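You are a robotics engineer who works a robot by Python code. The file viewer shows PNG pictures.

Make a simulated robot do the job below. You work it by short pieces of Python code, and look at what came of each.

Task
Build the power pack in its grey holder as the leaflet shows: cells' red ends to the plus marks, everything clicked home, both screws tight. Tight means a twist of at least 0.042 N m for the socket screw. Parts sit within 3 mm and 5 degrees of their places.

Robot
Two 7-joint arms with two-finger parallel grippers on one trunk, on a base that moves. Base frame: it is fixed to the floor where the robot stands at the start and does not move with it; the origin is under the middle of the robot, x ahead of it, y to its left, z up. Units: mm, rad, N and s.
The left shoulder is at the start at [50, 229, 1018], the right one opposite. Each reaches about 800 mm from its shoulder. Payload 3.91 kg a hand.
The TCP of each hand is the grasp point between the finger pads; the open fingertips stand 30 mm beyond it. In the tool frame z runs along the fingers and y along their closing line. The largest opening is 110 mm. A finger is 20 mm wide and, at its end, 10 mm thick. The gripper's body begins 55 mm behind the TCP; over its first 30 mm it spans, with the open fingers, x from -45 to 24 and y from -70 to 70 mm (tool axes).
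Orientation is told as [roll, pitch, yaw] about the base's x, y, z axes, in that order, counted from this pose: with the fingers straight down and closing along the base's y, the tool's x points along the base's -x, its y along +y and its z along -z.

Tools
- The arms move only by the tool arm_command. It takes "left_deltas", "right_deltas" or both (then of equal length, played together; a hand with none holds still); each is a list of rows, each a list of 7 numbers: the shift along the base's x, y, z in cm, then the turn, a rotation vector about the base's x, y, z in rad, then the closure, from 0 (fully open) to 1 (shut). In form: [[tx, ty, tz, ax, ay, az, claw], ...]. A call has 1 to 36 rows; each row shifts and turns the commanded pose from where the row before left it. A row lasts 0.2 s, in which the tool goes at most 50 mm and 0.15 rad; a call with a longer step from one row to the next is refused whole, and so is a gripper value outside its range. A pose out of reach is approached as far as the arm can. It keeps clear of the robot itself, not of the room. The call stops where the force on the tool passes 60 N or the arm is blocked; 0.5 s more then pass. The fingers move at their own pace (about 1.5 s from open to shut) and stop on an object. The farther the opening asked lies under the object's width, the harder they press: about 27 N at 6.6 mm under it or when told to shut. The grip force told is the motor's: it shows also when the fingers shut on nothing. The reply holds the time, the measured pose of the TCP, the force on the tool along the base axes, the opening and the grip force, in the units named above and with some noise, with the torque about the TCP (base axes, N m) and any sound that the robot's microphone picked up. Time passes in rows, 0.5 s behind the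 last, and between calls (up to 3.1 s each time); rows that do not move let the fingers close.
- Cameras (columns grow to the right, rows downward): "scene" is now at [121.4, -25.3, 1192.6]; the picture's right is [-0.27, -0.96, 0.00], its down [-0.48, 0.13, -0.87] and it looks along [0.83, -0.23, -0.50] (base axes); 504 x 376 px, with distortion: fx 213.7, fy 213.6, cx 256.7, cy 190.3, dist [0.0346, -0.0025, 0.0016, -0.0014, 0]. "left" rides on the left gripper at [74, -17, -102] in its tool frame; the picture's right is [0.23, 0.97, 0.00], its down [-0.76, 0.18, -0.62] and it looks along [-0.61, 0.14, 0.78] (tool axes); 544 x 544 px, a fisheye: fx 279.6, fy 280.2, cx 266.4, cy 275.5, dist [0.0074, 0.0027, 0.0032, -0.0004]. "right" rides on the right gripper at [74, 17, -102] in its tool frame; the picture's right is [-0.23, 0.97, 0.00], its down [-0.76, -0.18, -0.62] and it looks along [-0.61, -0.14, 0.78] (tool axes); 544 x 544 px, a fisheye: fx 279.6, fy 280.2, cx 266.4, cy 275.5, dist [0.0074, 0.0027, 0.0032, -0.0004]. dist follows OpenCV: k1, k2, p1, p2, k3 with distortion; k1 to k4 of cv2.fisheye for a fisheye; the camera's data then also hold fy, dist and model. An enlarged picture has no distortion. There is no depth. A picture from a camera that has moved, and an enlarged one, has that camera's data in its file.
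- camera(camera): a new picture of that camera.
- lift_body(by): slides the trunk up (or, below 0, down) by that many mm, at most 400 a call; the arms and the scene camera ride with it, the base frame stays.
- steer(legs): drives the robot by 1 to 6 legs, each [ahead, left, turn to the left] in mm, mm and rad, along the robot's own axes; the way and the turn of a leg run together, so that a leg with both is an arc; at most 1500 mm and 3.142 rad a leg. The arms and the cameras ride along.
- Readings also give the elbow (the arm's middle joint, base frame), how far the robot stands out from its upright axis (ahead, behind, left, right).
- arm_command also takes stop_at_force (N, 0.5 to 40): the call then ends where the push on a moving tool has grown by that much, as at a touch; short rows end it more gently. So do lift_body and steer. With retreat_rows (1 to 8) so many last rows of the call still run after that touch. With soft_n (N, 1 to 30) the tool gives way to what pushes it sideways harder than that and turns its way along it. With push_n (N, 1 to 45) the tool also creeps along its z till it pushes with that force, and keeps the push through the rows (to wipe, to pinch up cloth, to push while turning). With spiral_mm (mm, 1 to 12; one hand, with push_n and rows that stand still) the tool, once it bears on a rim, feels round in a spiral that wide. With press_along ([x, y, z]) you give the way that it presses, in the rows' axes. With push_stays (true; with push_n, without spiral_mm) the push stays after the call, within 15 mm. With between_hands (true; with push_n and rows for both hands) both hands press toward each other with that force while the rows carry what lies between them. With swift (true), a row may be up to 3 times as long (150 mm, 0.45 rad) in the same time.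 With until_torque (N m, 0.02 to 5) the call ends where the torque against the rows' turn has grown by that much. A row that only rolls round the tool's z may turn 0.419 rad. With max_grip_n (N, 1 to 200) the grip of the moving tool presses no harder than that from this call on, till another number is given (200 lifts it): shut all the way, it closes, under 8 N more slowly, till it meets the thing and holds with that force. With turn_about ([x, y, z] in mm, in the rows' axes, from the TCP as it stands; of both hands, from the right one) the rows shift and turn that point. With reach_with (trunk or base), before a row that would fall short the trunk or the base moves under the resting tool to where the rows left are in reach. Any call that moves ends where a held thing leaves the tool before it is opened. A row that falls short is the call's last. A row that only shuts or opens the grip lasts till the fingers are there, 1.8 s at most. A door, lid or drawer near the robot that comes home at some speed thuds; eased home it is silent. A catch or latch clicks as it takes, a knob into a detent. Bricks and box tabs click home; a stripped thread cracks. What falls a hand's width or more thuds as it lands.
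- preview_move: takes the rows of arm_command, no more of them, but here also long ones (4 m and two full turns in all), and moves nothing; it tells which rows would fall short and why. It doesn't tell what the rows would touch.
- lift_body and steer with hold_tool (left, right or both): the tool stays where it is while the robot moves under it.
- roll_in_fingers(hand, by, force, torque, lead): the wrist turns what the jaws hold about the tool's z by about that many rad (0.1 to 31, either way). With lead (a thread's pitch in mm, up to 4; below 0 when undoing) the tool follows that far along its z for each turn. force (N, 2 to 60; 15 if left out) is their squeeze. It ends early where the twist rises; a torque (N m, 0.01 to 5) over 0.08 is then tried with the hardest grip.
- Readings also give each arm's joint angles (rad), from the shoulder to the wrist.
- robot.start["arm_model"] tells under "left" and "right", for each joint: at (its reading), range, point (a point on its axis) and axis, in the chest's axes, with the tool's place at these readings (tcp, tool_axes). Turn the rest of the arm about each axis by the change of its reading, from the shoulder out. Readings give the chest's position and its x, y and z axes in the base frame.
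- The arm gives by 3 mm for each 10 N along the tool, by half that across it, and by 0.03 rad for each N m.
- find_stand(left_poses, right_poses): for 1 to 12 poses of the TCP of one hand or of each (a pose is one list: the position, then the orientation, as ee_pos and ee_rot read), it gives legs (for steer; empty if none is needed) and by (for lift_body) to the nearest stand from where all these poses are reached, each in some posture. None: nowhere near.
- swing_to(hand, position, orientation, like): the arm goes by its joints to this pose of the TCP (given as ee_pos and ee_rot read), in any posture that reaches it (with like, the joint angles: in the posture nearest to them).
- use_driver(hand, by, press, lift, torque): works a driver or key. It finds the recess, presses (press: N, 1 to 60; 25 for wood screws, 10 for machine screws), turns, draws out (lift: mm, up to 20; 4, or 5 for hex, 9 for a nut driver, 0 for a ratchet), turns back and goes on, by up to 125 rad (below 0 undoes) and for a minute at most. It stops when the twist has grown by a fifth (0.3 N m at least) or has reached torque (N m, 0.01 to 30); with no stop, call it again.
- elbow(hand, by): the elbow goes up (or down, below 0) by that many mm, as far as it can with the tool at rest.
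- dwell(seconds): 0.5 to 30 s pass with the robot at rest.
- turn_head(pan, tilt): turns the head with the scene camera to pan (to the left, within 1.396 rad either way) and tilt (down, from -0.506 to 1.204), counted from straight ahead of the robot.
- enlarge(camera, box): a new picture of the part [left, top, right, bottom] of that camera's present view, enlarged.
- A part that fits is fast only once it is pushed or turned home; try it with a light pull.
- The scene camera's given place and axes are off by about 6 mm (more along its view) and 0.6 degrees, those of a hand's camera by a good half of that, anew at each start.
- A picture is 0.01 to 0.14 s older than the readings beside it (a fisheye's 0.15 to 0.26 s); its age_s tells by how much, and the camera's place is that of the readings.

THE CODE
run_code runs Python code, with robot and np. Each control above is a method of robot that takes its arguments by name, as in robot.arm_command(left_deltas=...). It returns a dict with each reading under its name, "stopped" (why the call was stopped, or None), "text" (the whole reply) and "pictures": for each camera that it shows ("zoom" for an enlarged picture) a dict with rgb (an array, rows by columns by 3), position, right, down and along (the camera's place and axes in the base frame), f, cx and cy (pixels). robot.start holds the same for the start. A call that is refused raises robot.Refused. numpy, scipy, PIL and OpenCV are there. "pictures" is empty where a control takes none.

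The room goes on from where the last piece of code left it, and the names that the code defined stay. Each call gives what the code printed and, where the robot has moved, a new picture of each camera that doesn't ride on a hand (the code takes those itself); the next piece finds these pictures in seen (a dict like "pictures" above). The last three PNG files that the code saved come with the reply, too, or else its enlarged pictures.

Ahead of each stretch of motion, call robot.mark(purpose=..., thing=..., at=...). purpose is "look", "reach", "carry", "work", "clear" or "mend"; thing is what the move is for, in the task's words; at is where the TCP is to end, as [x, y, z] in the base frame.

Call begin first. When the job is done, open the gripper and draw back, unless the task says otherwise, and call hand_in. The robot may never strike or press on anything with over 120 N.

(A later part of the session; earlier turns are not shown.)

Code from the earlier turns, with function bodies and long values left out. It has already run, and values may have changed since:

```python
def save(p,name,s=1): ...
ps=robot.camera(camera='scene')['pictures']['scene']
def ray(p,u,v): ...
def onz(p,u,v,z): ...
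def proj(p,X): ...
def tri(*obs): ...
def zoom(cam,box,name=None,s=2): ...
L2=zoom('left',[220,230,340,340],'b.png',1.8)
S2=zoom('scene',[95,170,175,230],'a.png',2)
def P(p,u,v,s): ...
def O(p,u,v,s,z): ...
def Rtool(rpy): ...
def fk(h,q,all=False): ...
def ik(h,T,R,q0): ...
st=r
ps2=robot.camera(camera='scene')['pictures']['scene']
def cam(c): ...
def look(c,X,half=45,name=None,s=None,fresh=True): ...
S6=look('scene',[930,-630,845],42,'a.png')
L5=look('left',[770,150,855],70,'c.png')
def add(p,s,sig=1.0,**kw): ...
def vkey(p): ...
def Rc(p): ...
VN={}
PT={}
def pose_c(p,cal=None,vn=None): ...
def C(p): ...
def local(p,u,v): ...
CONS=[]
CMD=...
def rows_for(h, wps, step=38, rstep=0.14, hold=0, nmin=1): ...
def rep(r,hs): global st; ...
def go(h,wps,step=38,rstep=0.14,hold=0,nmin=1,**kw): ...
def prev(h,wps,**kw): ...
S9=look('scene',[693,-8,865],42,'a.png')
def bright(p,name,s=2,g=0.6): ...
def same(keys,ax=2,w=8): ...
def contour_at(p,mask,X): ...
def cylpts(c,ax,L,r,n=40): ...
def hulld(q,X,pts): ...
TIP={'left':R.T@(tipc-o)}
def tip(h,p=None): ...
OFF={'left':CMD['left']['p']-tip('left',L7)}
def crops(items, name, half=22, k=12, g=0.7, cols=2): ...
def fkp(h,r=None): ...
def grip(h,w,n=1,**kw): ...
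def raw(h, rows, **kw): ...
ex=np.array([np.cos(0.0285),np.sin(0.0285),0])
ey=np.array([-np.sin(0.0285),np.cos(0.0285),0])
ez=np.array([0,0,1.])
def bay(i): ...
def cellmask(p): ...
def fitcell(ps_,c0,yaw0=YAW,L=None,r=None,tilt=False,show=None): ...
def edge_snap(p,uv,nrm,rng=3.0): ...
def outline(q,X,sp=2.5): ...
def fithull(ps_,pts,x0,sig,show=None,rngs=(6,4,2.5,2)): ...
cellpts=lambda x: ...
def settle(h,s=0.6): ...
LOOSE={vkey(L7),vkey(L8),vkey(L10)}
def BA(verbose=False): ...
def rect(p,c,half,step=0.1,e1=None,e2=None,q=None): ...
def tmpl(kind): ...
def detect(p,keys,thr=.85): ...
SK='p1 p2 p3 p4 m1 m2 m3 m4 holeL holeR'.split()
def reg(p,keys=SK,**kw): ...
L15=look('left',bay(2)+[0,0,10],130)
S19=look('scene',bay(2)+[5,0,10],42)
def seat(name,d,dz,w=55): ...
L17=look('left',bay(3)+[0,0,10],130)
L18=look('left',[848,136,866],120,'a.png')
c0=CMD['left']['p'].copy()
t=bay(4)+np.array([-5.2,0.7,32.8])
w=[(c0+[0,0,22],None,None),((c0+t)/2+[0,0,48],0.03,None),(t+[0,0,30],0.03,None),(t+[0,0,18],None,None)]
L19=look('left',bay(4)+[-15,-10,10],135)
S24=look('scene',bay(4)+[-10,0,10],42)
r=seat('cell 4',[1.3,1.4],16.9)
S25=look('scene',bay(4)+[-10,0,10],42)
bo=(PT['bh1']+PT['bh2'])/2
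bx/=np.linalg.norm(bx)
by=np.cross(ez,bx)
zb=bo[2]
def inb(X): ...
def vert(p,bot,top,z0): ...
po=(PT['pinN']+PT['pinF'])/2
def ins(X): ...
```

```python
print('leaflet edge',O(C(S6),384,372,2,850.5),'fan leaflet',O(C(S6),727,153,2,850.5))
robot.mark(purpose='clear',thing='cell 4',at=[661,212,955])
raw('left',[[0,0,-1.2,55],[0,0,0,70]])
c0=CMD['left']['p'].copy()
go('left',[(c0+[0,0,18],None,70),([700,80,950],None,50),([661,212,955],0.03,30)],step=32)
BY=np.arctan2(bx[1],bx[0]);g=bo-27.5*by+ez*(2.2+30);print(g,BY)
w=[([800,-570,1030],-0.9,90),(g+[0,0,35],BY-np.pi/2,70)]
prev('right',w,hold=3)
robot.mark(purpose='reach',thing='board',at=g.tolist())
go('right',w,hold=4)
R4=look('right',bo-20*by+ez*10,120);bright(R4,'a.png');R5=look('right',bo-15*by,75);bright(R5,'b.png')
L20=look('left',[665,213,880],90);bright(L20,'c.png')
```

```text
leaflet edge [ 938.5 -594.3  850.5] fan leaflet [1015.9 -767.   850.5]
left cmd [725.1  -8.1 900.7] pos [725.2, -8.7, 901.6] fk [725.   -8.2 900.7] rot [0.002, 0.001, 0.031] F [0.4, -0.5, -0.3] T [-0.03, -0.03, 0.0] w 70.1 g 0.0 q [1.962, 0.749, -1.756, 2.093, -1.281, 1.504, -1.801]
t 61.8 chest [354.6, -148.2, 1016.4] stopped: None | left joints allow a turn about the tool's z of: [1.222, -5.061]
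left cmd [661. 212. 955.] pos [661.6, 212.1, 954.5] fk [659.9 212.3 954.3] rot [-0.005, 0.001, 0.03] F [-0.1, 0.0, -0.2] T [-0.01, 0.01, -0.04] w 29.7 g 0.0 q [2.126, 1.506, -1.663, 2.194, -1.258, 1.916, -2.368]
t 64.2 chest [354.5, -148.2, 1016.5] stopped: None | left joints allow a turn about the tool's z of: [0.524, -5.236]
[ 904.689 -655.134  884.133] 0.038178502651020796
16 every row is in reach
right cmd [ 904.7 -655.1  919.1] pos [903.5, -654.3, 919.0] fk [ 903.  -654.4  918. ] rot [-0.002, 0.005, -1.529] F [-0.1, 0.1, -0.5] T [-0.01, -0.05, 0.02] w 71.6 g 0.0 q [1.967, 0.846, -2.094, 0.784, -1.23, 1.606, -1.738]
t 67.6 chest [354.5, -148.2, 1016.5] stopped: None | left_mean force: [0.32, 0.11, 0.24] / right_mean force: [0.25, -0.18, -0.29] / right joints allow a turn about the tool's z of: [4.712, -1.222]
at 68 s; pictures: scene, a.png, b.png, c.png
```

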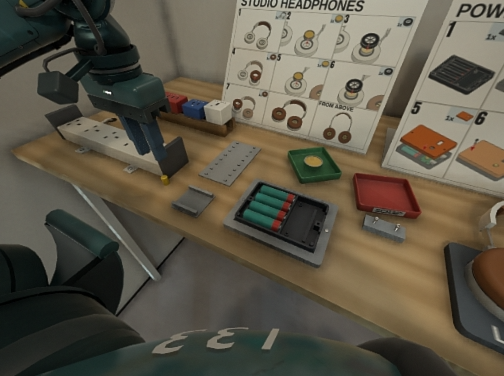

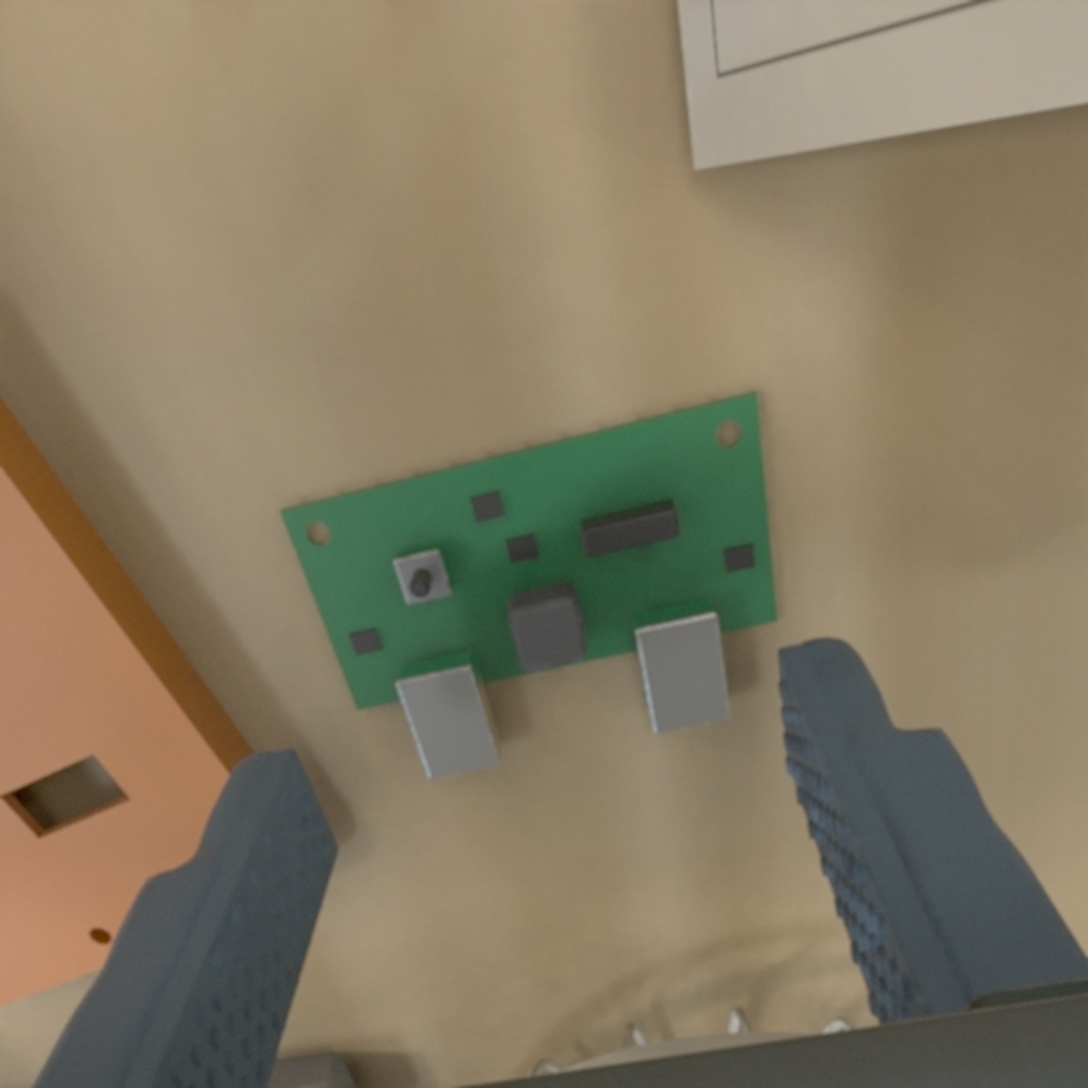

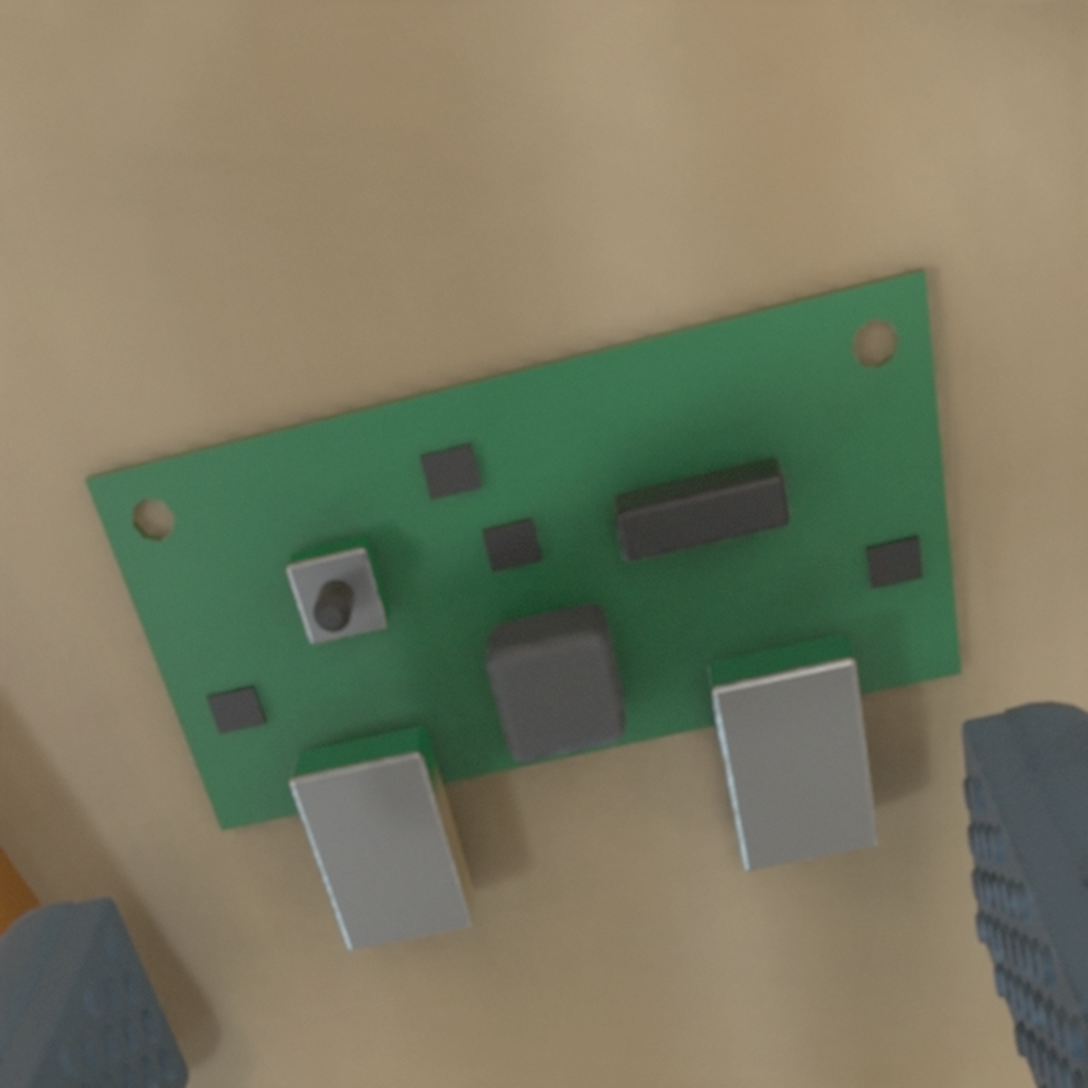

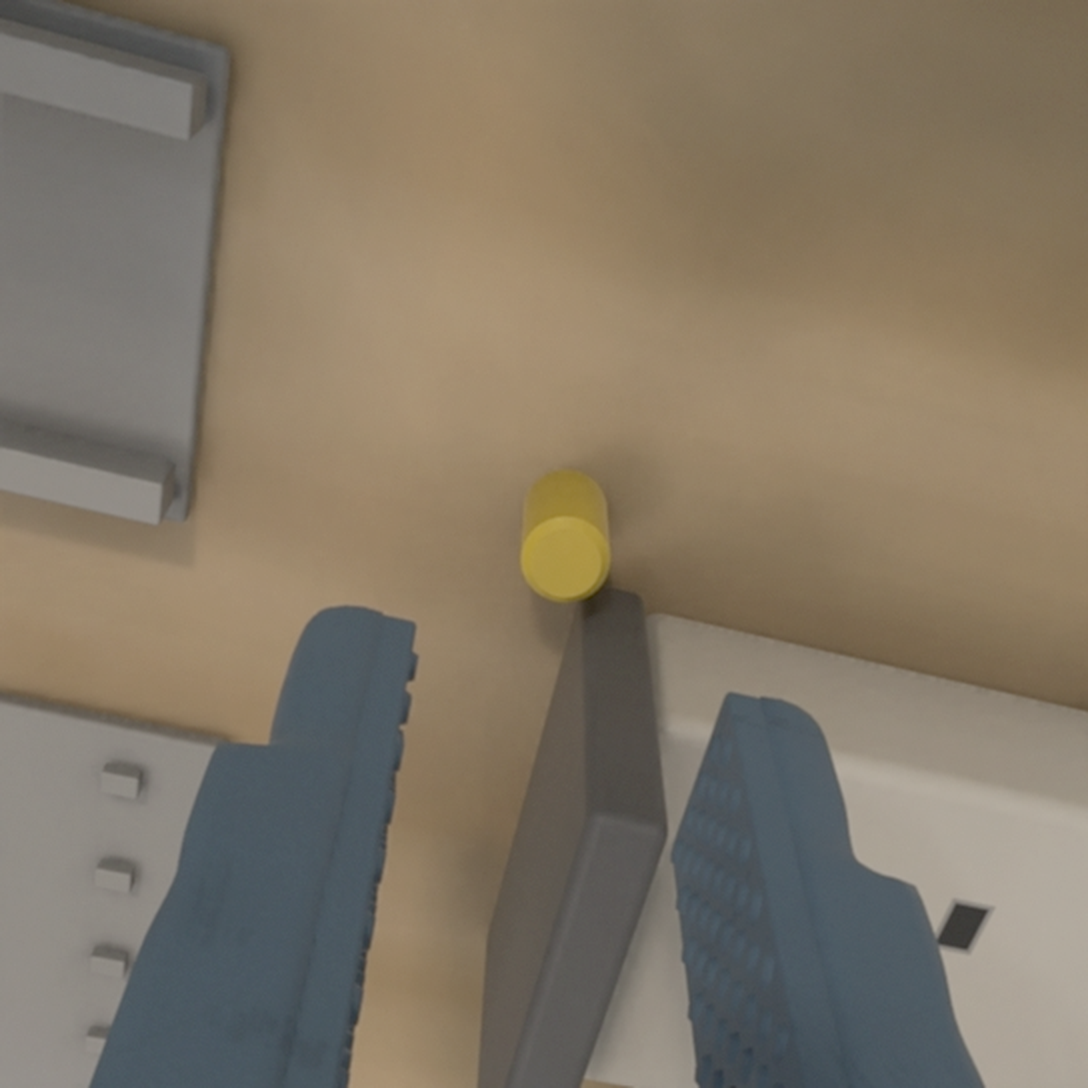

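```python
print('leaflet top',tri(P(C(ps),567,223,2.5),P(C(ps2),411,225,2.2)),'foot',O(C(ps2),452,492,2.2,850.5))
add(R5,2,bh1=(154,519),bh2=(875,343),bc1=(87,479),bc2=(924,271),bc3=(221,829));add(R4,2,lidR=(100,936))
add(L20,2,yel=(564,562))
PT0={k:v.copy() for k,v in PT.items()}
BA(True)
print({k:PT[k].round(1) for k in 'bh1 bh2 bc1 bc2 bc3 pinN pinF holeL holeR yel lidL lidR'.split()})
def fingers(p,a,b,w):
    for z in np.arange(p['position'][2]-140,p['position'][2]-120,.05):
        A,B=onz(*P(C(p),*a,2),z),onz(*P(C(p),*b,2),z)
        if np.linalg.norm(A-B)<w:return A,B,pose_c(p)[0][2]-z
print(fingers(R4,(295,749),(779,649),71.6+2.5),fingers(L20,(416,622),(727,691),29.7+2.5),fingers(L18,(286,435),(855,563),77+2.5))
```

```text
leaflet top (array([1073.5, -168.9, 1116.3]), [0.14, 0.14]) foot [ 931.  -170.4  850.5]
mean 0.7 worst [('rivL', 'left', 5, 3.2), ('pinN', 'left', 0, 2.8), ('e1', 'scene', 4, 2.5), ('e1', 'scene', 6, 2.0)]
scene [ 4.57  0.82 12.01] [ 0.56 -0.11  0.4 ]
left [-1.38  1.21 -0.03] [ 0.24 -0.07 -0.29]
right [ 0.45  2.17 -0.85] [ 0.   -0.38 -0.4 ]
0 left [ 753.1  -73.8 1200.1] [-0.53  0.5  -0.3 ] [ 0.02  0.03 -0.03]
1 right [ 625.1 -364.  1195.4] [ 0.12 -0.09  0.32] [-0.02 -0.03 -0.02]
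2 scene [ 476.1 -173.8 1192.6] [-0.26 -0.14  0.18] [-0.01  0.05  0.01]
3 left [ 397.9   76.2 1199.3] [-0.28  0.16 -0.03] [-0.01 -0.    0.05]
4 scene [ 121.4  -25.3 1192.6] [ 0.05 -0.17 -0.09] [-0.03  0.   -0.04]
5 left [ 660.   117.6 1052.7] [ 1.09 -0.53  0.9 ] [ 0.04 -0.02 -0.04]
6 scene [ 458.8 -107.9 1167.6] [ 0.23  0.1  -0.19] [ 0.   -0.03  0.02]
7 left [660.  116.4 996.7] [ 2.69 -0.31 -1.5 ] [-0.02  0.03 -0.08]
8 scene [ 458.8 -107.9 1167.7] [-0.02  0.13  0.05] [0. 0. 0.]
9 left [ 593.7  -29.3 1017.6] [ 0.44 -0.72  2.63] [0.03 0.05 0.03]
10 scene [ 458.9 -107.9 1167.5] [-0.11  0.05  0.  ] [ 0.02 -0.02  0.01]
11 left [ 593.8  -29.2 1018. ] [ 0.1  -0.58  0.02] [ 0.04 -0.03 -0.02]
12 scene [ 458.9 -107.9 1167.5] [-0.15  0.05 -0.03] [ 0.03 -0.01  0.01]
13 right [ 917.4 -581.8 1021.9] [ 0.09  0.07 -0.27] [ 0.02  0.01 -0.  ]
14 left [ 586.9  193.  1056.3] [ 0.62 -0.02  0.26] [-0.05 -0.01 -0.  ]
{'bh1': array([ 867.5, -628.1,  852.7]), 'bh2': array([ 937.4, -625.2,  852.7]), 'bc1': array([ 862.3, -623.3,  852.6]), 'bc2': array([ 942.1, -620.1,  852.6]), 'bc3': array([ 863.8, -661. ,  852.7]), 'pinN': array([661.2, -56.7, 865.7]), 'pinF': array([731.1, -54.8, 865.8]), 'holeL': array([694. ,  28.7, 870.8]), 'holeR': array([697.4, -96.3, 870.8]), 'yel': array([665.2, 213.5, 868.7]), 'lidL': array([ 768.7, -575.7,  864.3]), 'lidR': array([ 797. , -696.8,  864.3])}
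(array([ 864.061, -648.681,  890.1  ]), array([ 938.108, -645.895,  890.1  ]), np.float64(133.53469051881143)) (array([652.681, 194.726, 923.8  ]), array([651.731, 226.905, 923.8  ]), np.float64(133.5449766891793)) (array([835.398,  95.639, 867.15 ]), array([833.422, 175.098, 867.15 ]), np.float64(131.42542267877104))
at 68 s; pictures: none, as the robot has not moved
```

```python
o,R=pose_c(R4);TIP['right']=R.T@(np.array([901.5,-656.4,890.8])-o);print(TIP)
bo=(PT['bh1']+PT['bh2'])/2;bx=PT['bh2']-PT['bh1'];bx/=np.linalg.norm(bx);by=np.cross(ez,bx);zb=bo[2]
c0=CMD['right']['p'].copy()
go('right',[(c0+[2.1,2.3,-12],BY+.003-np.pi/2,67),(c0+[2.1,2.3,-35.6],None,None)],step=12,hold=3)
R6=look('right',bo-20*by,110);bright(R6,'a.png');print(tip('right',R6))
```

```text
{'left': array([  0.585, -23.672, 149.116]), 'right': array([ -0.626, -23.337, 150.849])}
right cmd [ 906.8 -652.8  883.5] pos [904.8, -652.5, 883.2] fk [ 905.5 -652.8  882. ] rot [-0.002, 0.005, -1.529] F [-0.7, -0.3, 0.7] T [0.01, 0.0, 0.02] w 66.5 g 0.1 q [1.902, 0.862, -2.087, 0.817, -1.234, 1.534, -1.721]
t 69.1 chest [354.5, -148.2, 1016.5] stopped: None | left_mean force: [-0.1, 0.19, -0.24] / right_mean force: [-0.27, 0.16, -0.28] / right joints allow a turn about the tool's z of: [4.712, -1.222]
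[ 903.481 -652.995  855.497]
at 69 s; pictures: scene, a.png
```

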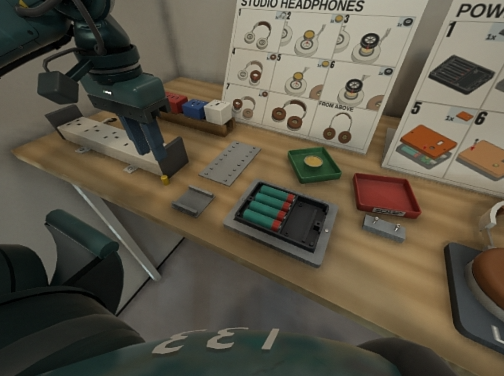

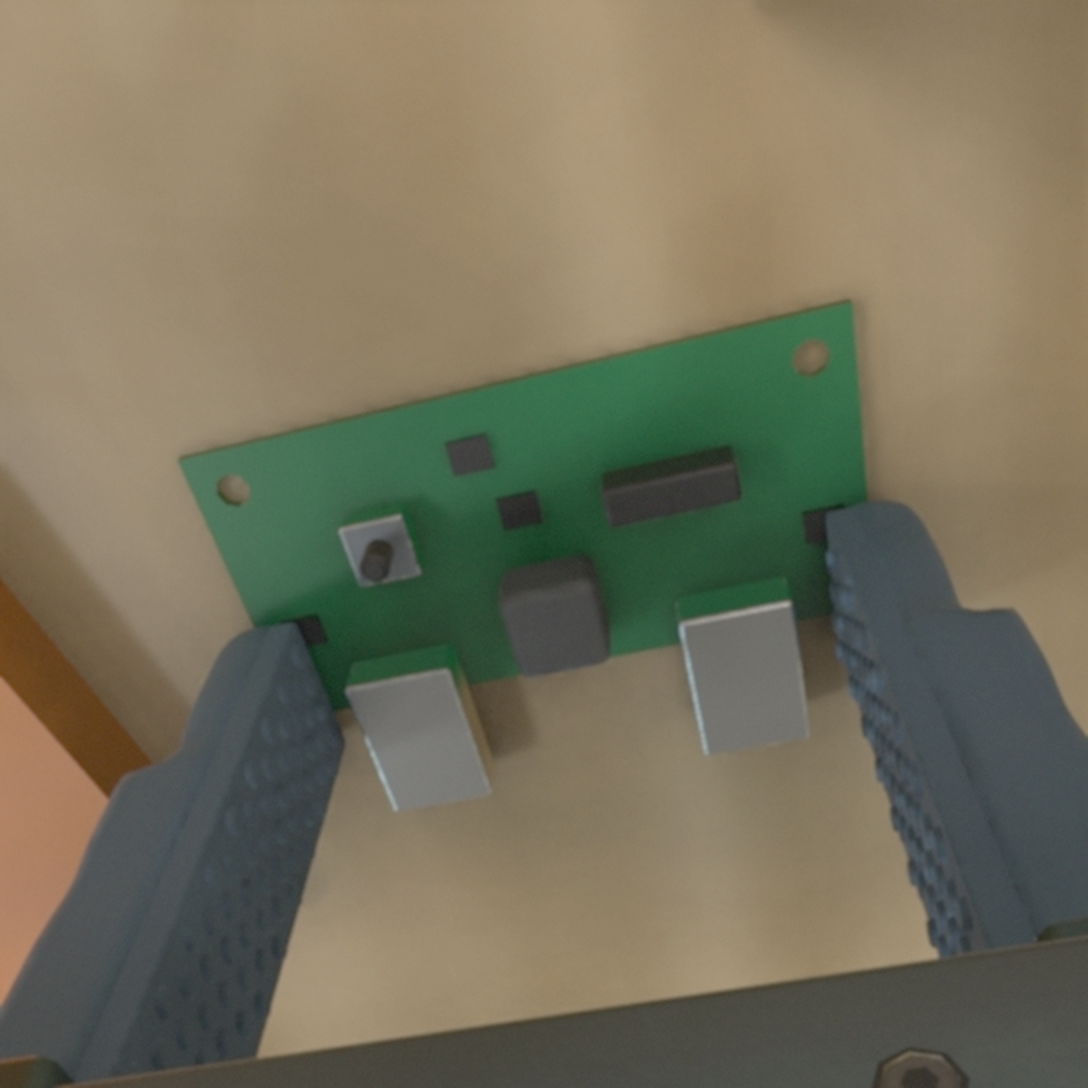

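```python
reg(R6,[],bh1=(233,490),bh2=(811,357),bc1=(179,459),bc2=(851,300));tp=tip('right',R6);gb=inb(tp);print(tp,gb)
assert 1.2<gb[2]<3.6 and abs(gb[0])<1.5
grip('right',47)
R7=look('right',bo-20*by,110)
po=(PT['pinN']+PT['pinF'])/2
c0=CMD['right']['p'].copy();OFF['right']=c0-tp;print(OFF)
t=po+gb[1]*ey;t[2]=863.5+gb[2];t=t+np.array([1.5,0.5,28.3])
w=[(c0+[0,0,25],None,None),([850,-560,975],None,None),([760,-330,985],None,None),(t+[8,-25,65],None,None),(t+[0,0,36],0.029-np.pi/2,None),(t+[0,0,14],None,None)]
prev('right',w,step=36,hold=4)
if 50<st['right_grip_width']<60:
    robot.mark(purpose='carry',thing='board',at=t.tolist())
    go('right',w,step=36,hold=4)
R8=look('right',po+[0,0,5],125);bright(R8,'a.png');S26=look('scene',po+[0,-15,8],42);bright(S26,'b.png');print(tip('right',R8))
```

```text
reg right {'bh1': 0.4, 'bh2': 0.3, 'bc1': 0.4, 'bc2': 0.4} [ 0.59 -1.35 -0.91] [ 0.    -0.    -0.001]
[ 904.05  -654.334  854.58 ] [  0.5 -27.7   1.9]
right cmd [ 906.8 -652.8  883.5] pos [904.7, -652.7, 883.5] fk [ 905.4 -652.8  883. ] rot [-0.002, 0.005, -1.529] F [-0.2, 0.0, 1.3] T [-0.03, 0.01, 0.0] w 57.1 g 26.4 q [1.904, 0.862, -2.087, 0.817, -1.234, 1.536, -1.721]
t 69.7 chest [354.5, -148.2, 1016.5] stopped: None | left_mean force: [-0.01, -0.07, 0.1] / right_mean force: [0.25, 0.09, 0.38] / right joints allow a turn about the tool's z of: [4.712, -1.222]
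{'left': array([ 0.9 ,  0.95, 28.25]), 'right': array([ 2.739,  1.5  , 28.953])}
25 every row is in reach
right cmd [698.5 -82.9 907.7] pos [698.9, -82.4, 905.6] fk [698.1 -83.1 905.1] rot [-0.003, -0.006, -1.541] F [-0.4, 0.0, -0.2] T [-0.01, 0.01, 0.02] w 57.1 g 27.3 q [2.173, 0.023, -1.894, 1.738, -0.988, 1.229, -0.094]
t 74.8 chest [354.5, -148.2, 1016.2] stopped: None | left_mean force: [0.06, -0.24, -0.23] / right_mean force: [-0.27, -0.04, -0.08] / right joints allow a turn about the tool's z of: [3.665, -2.967]
[696.683 -83.903 877.437]
at 75 s; pictures: scene, a.png, b.png
```

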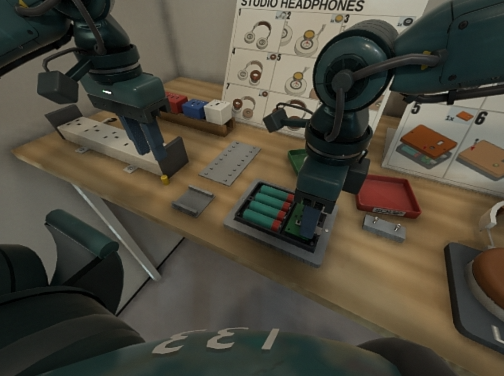

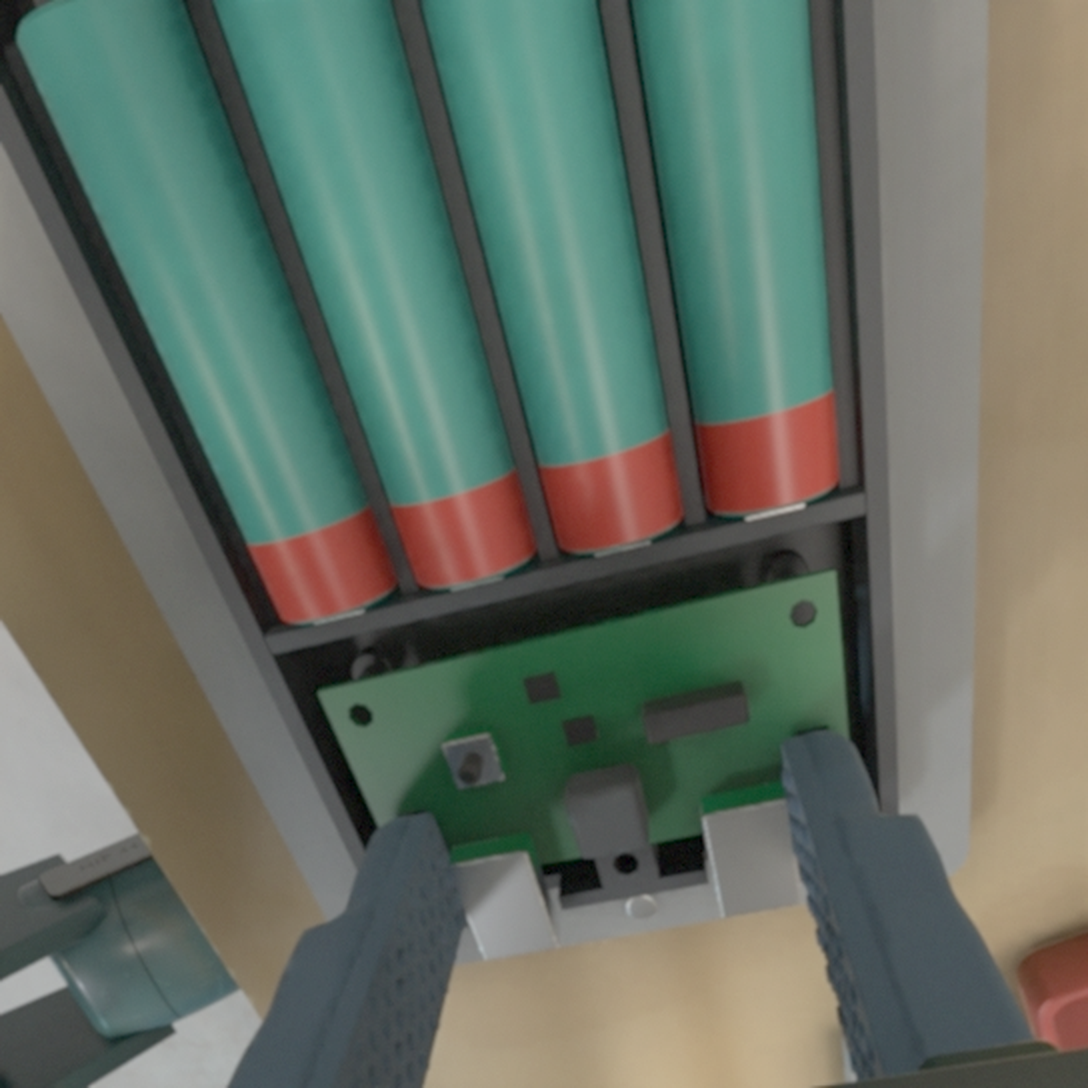

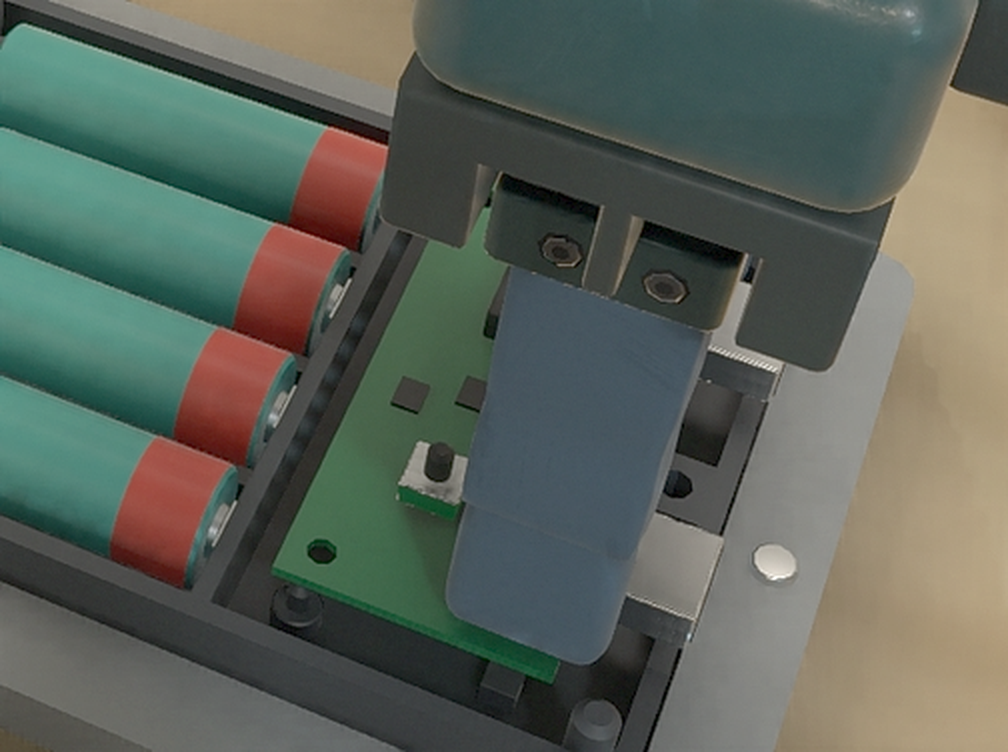

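```python
R9=look('right',PT['pinN']+[6,0,4],45);bright(R9,'a.png',g=.5);R10=look('right',PT['pinF']+[-6,0,4],45);bright(R10,'b.png',g=.5)
crops([(S26,321,550),(S26,297,595),(S26,596,713),(S26,678,484)],'c.png',g=.5)
```

```text
at 75 s; pictures: a.png, b.png, c.png
```

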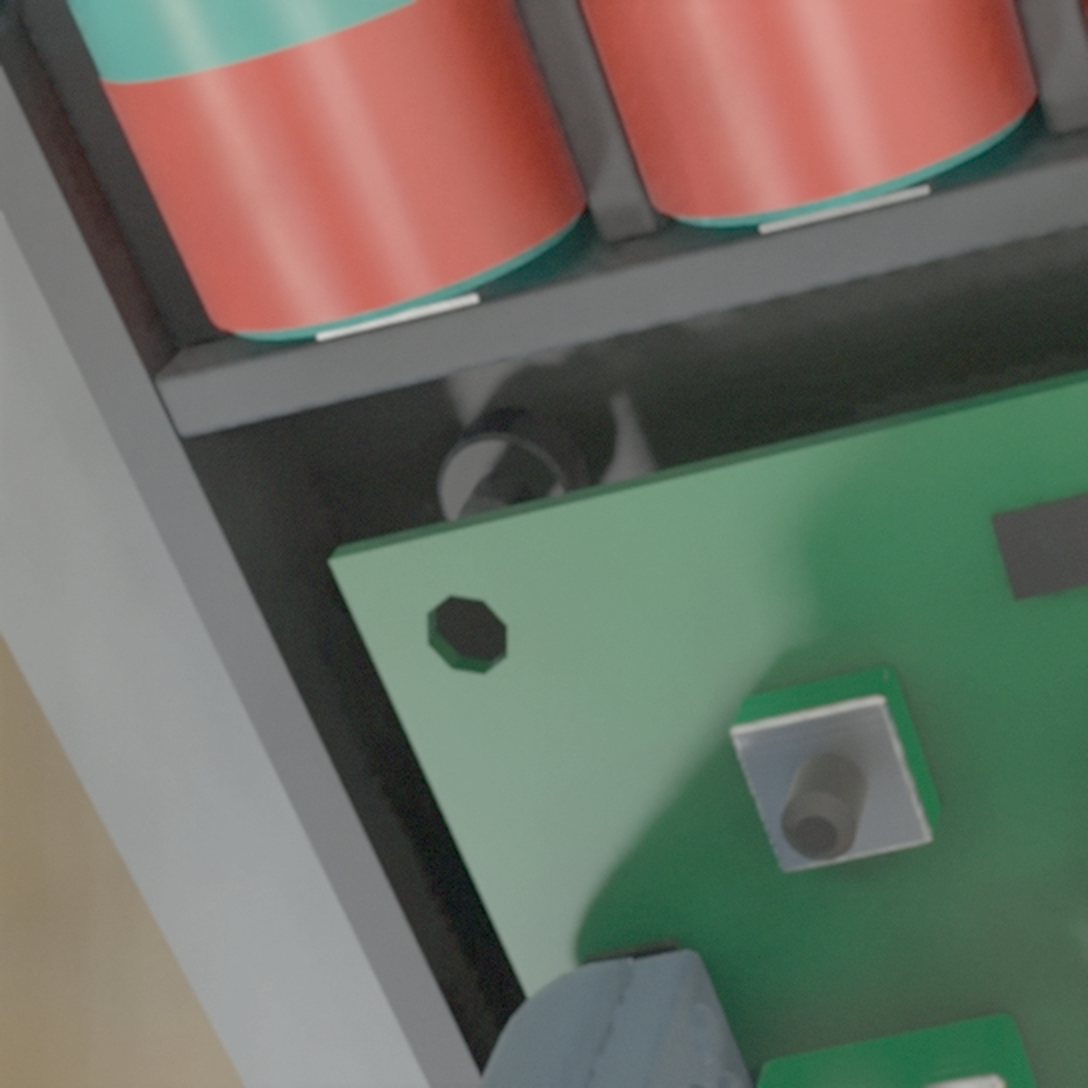

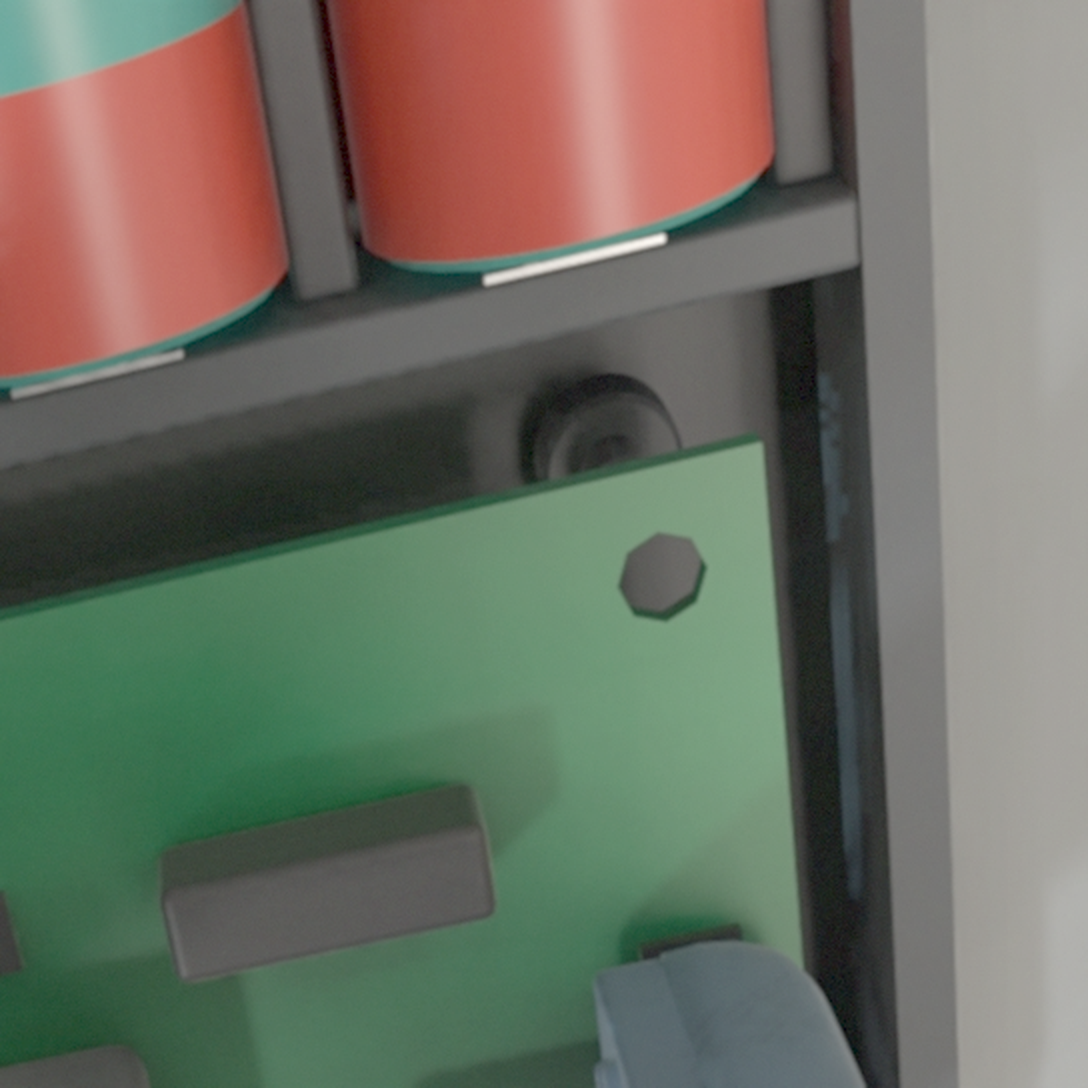

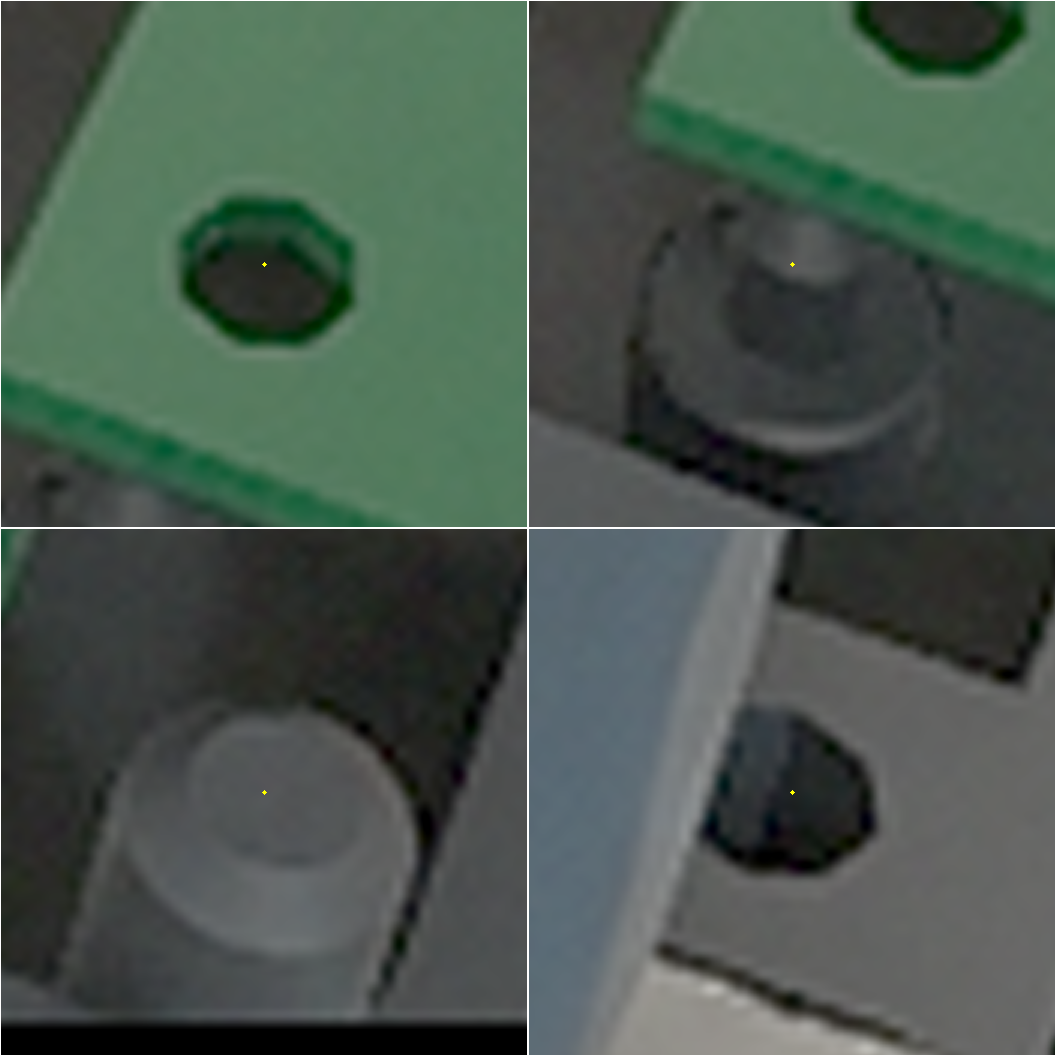

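```python
for p in (L15,S19,L17,L19):
    add(p,2,**{k:v for k,v in detect(p,SK).items() if not(p is L15 and k=='m2')});LOOSE.add(vkey(p))
add(L15,2,pinF=(890,357),postFL=(343,158),cp4b=(836,331),cp4a=(814,386))
add(S19,2,pinF=(865,366),pinN=(698,714),postNL=(116,487),postFL=(380,119))
add(L17,2,pinN=(331,202),postNL=(921,319),postFR=(47,638))
add(L19,2,pinN=(423,215),soN=(428,214),postNL=(999,325),postFR=(147,656),postNR=(82,45))
add(R9,2,1.5,cp1a=(317,337),cp1b=(480,299),soN=(502,485));add(R10,2,1.5,cp4a=(483,281),cp4b=(667,239));add(R10,2,4,soF=(609,455));add(R8,2,holeR=(626,863))
add(S26,2,soN=(297,604.5),postNR=(597.5,712.5),holeR=(676.5,484));add(S9,2,soF=(869,361),soN=(702,715))
LOOSE|={vkey(R8),vkey(S26)}
CONS+=[same('cp1a cp1b cp4a cp4b cm1a cm1b cm4b'.split()),same(['soN','soF']),same(['pinN','pinF']),lambda X:20*np.r_[(X['soN']-X['pinN'])[:2],(X['soF']-X['pinF'])[:2]]]
BA()
print(Rc(R8)@VN[vkey(R8)][:3],Rc(R8)@VN[vkey(R8)][3:],Rc(S26)@VN[vkey(S26)][:3])
print({k:PT[k].round(2) for k in 'pinN pinF soN soF holeL holeR cp1a cp1b cp4a cp4b'.split()})
print('h1 tri',tri(P(C(R9),468,634,2),P(C(S26),321.5,551,2)),'c1',tri(P(C(R9),328,561,2),P(C(S26),272.5,566,2)),'stem',tri(P(C(R9),817,833,2),P(C(S26),440,449,2)))
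for z in (874.5,875,875.5,876):
    A,B=onz(*P(C(R9),468,634,2),z),onz(*P(C(R10),662.5,576,2),z);print(z,A,B,np.linalg.norm(A-B),np.linalg.norm(onz(*P(C(R9),328,561,2),z)-onz(*P(C(R10),763,441,2),z)))
print(tip('right',R8))
```

```text
mean 0.71 worst [('rivL', 'left', 5, 3.2), ('pinN', 'left', 0, 2.9), ('e1', 'scene', 4, 2.5), ('pinF', 'left', 15, 2.0)]
scene [ 4.35  0.3  11.76] [ 0.59 -0.12  0.4 ]
left [-1.11  2.04 -0.34] [ 0.27 -0.08 -0.28]
right [ 0.59  2.07 -1.52] [-0.12 -0.33 -0.39]
[ 0.565 -0.658 -1.016] [-0.004 -0.001  0.003] [-1.138 -0.382  0.862]
{'pinN': array([661.42, -56.3 , 866.39]), 'pinF': array([731.57, -54.44, 866.28]), 'soN': array([661.42, -56.29, 861.23]), 'soF': array([731.58, -54.43, 861.31]), 'holeL': array([694.31,  29.06, 871.44]), 'holeR': array([697.69, -96.06, 871.39]), 'cp1a': array([658.92, -44.59, 871.01]), 'cp1b': array([667.06, -44.44, 870.88]), 'cp4a': array([725.36, -42.75, 870.98]), 'cp4b': array([733.64, -42.59, 870.94])}
h1 tri (array([661.9, -58.4, 875. ]), [0.16, 0.16]) c1 (array([656.6, -53.6, 875. ]), [0.15, 0.15]) stem (array([678.2, -67.6, 884.1]), [0.24, 0.24])
874.5 [661.771 -58.687 874.5  ] [732.063 -56.284 874.5  ] 70.33299716526541 80.54859444629454
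875 [661.967 -58.505 875.   ] [731.998 -56.11  875.   ] 70.07146747727982 80.24907857718252
875.5 [662.164 -58.322 875.5  ] [731.933 -55.936 875.5  ] 69.80993778929425 79.94956270807037
876 [662.36  -58.139 876.   ] [731.868 -55.762 876.   ] 69.54840810130867 79.65004683895823
[697.901 -85.017 877.35 ]
at 75 s; pictures: none, as the robot has not moved
```

```python
c0=CMD['right']['p'].copy();y0=CMD['right']['rpy'][2]
go('right',[(c0+[-.7,1.9,-1.5],y0-0.007,None),(c0+[-.7,1.9,-6],None,None)],step=2.5,hold=3)
R9=look('right',PT['pinN']+[6,0,4],45);bright(R9,'a.png',g=.5);R10=look('right',PT['pinF']+[-6,0,4],45);bright(R10,'b.png',g=.5)
S27=look('scene',po+[0,-15,8],42);bright(S27,'c.png')
```

```text
right cmd [697.8 -81.  901.7] pos [696.9, -79.9, 901.7] fk [696.7 -80.4 900.5] rot [-0.002, -0.007, -1.549] F [0.4, -0.2, 0.6] T [0.0, 0.02, 0.01] w 57.1 g 27.1 q [2.168, 0.012, -1.899, 1.738, -0.993, 1.218, -0.079]
t 76.1 chest [354.5, -148.2, 1016.2] stopped: None | left_mean force: [-0.25, -0.03, 0.01] / right_mean force: [0.16, 0.11, 0.04] / right joints allow a turn about the tool's z of: [3.84, -2.967]
at 76 s; pictures: scene, a.png, b.png, c.png
```

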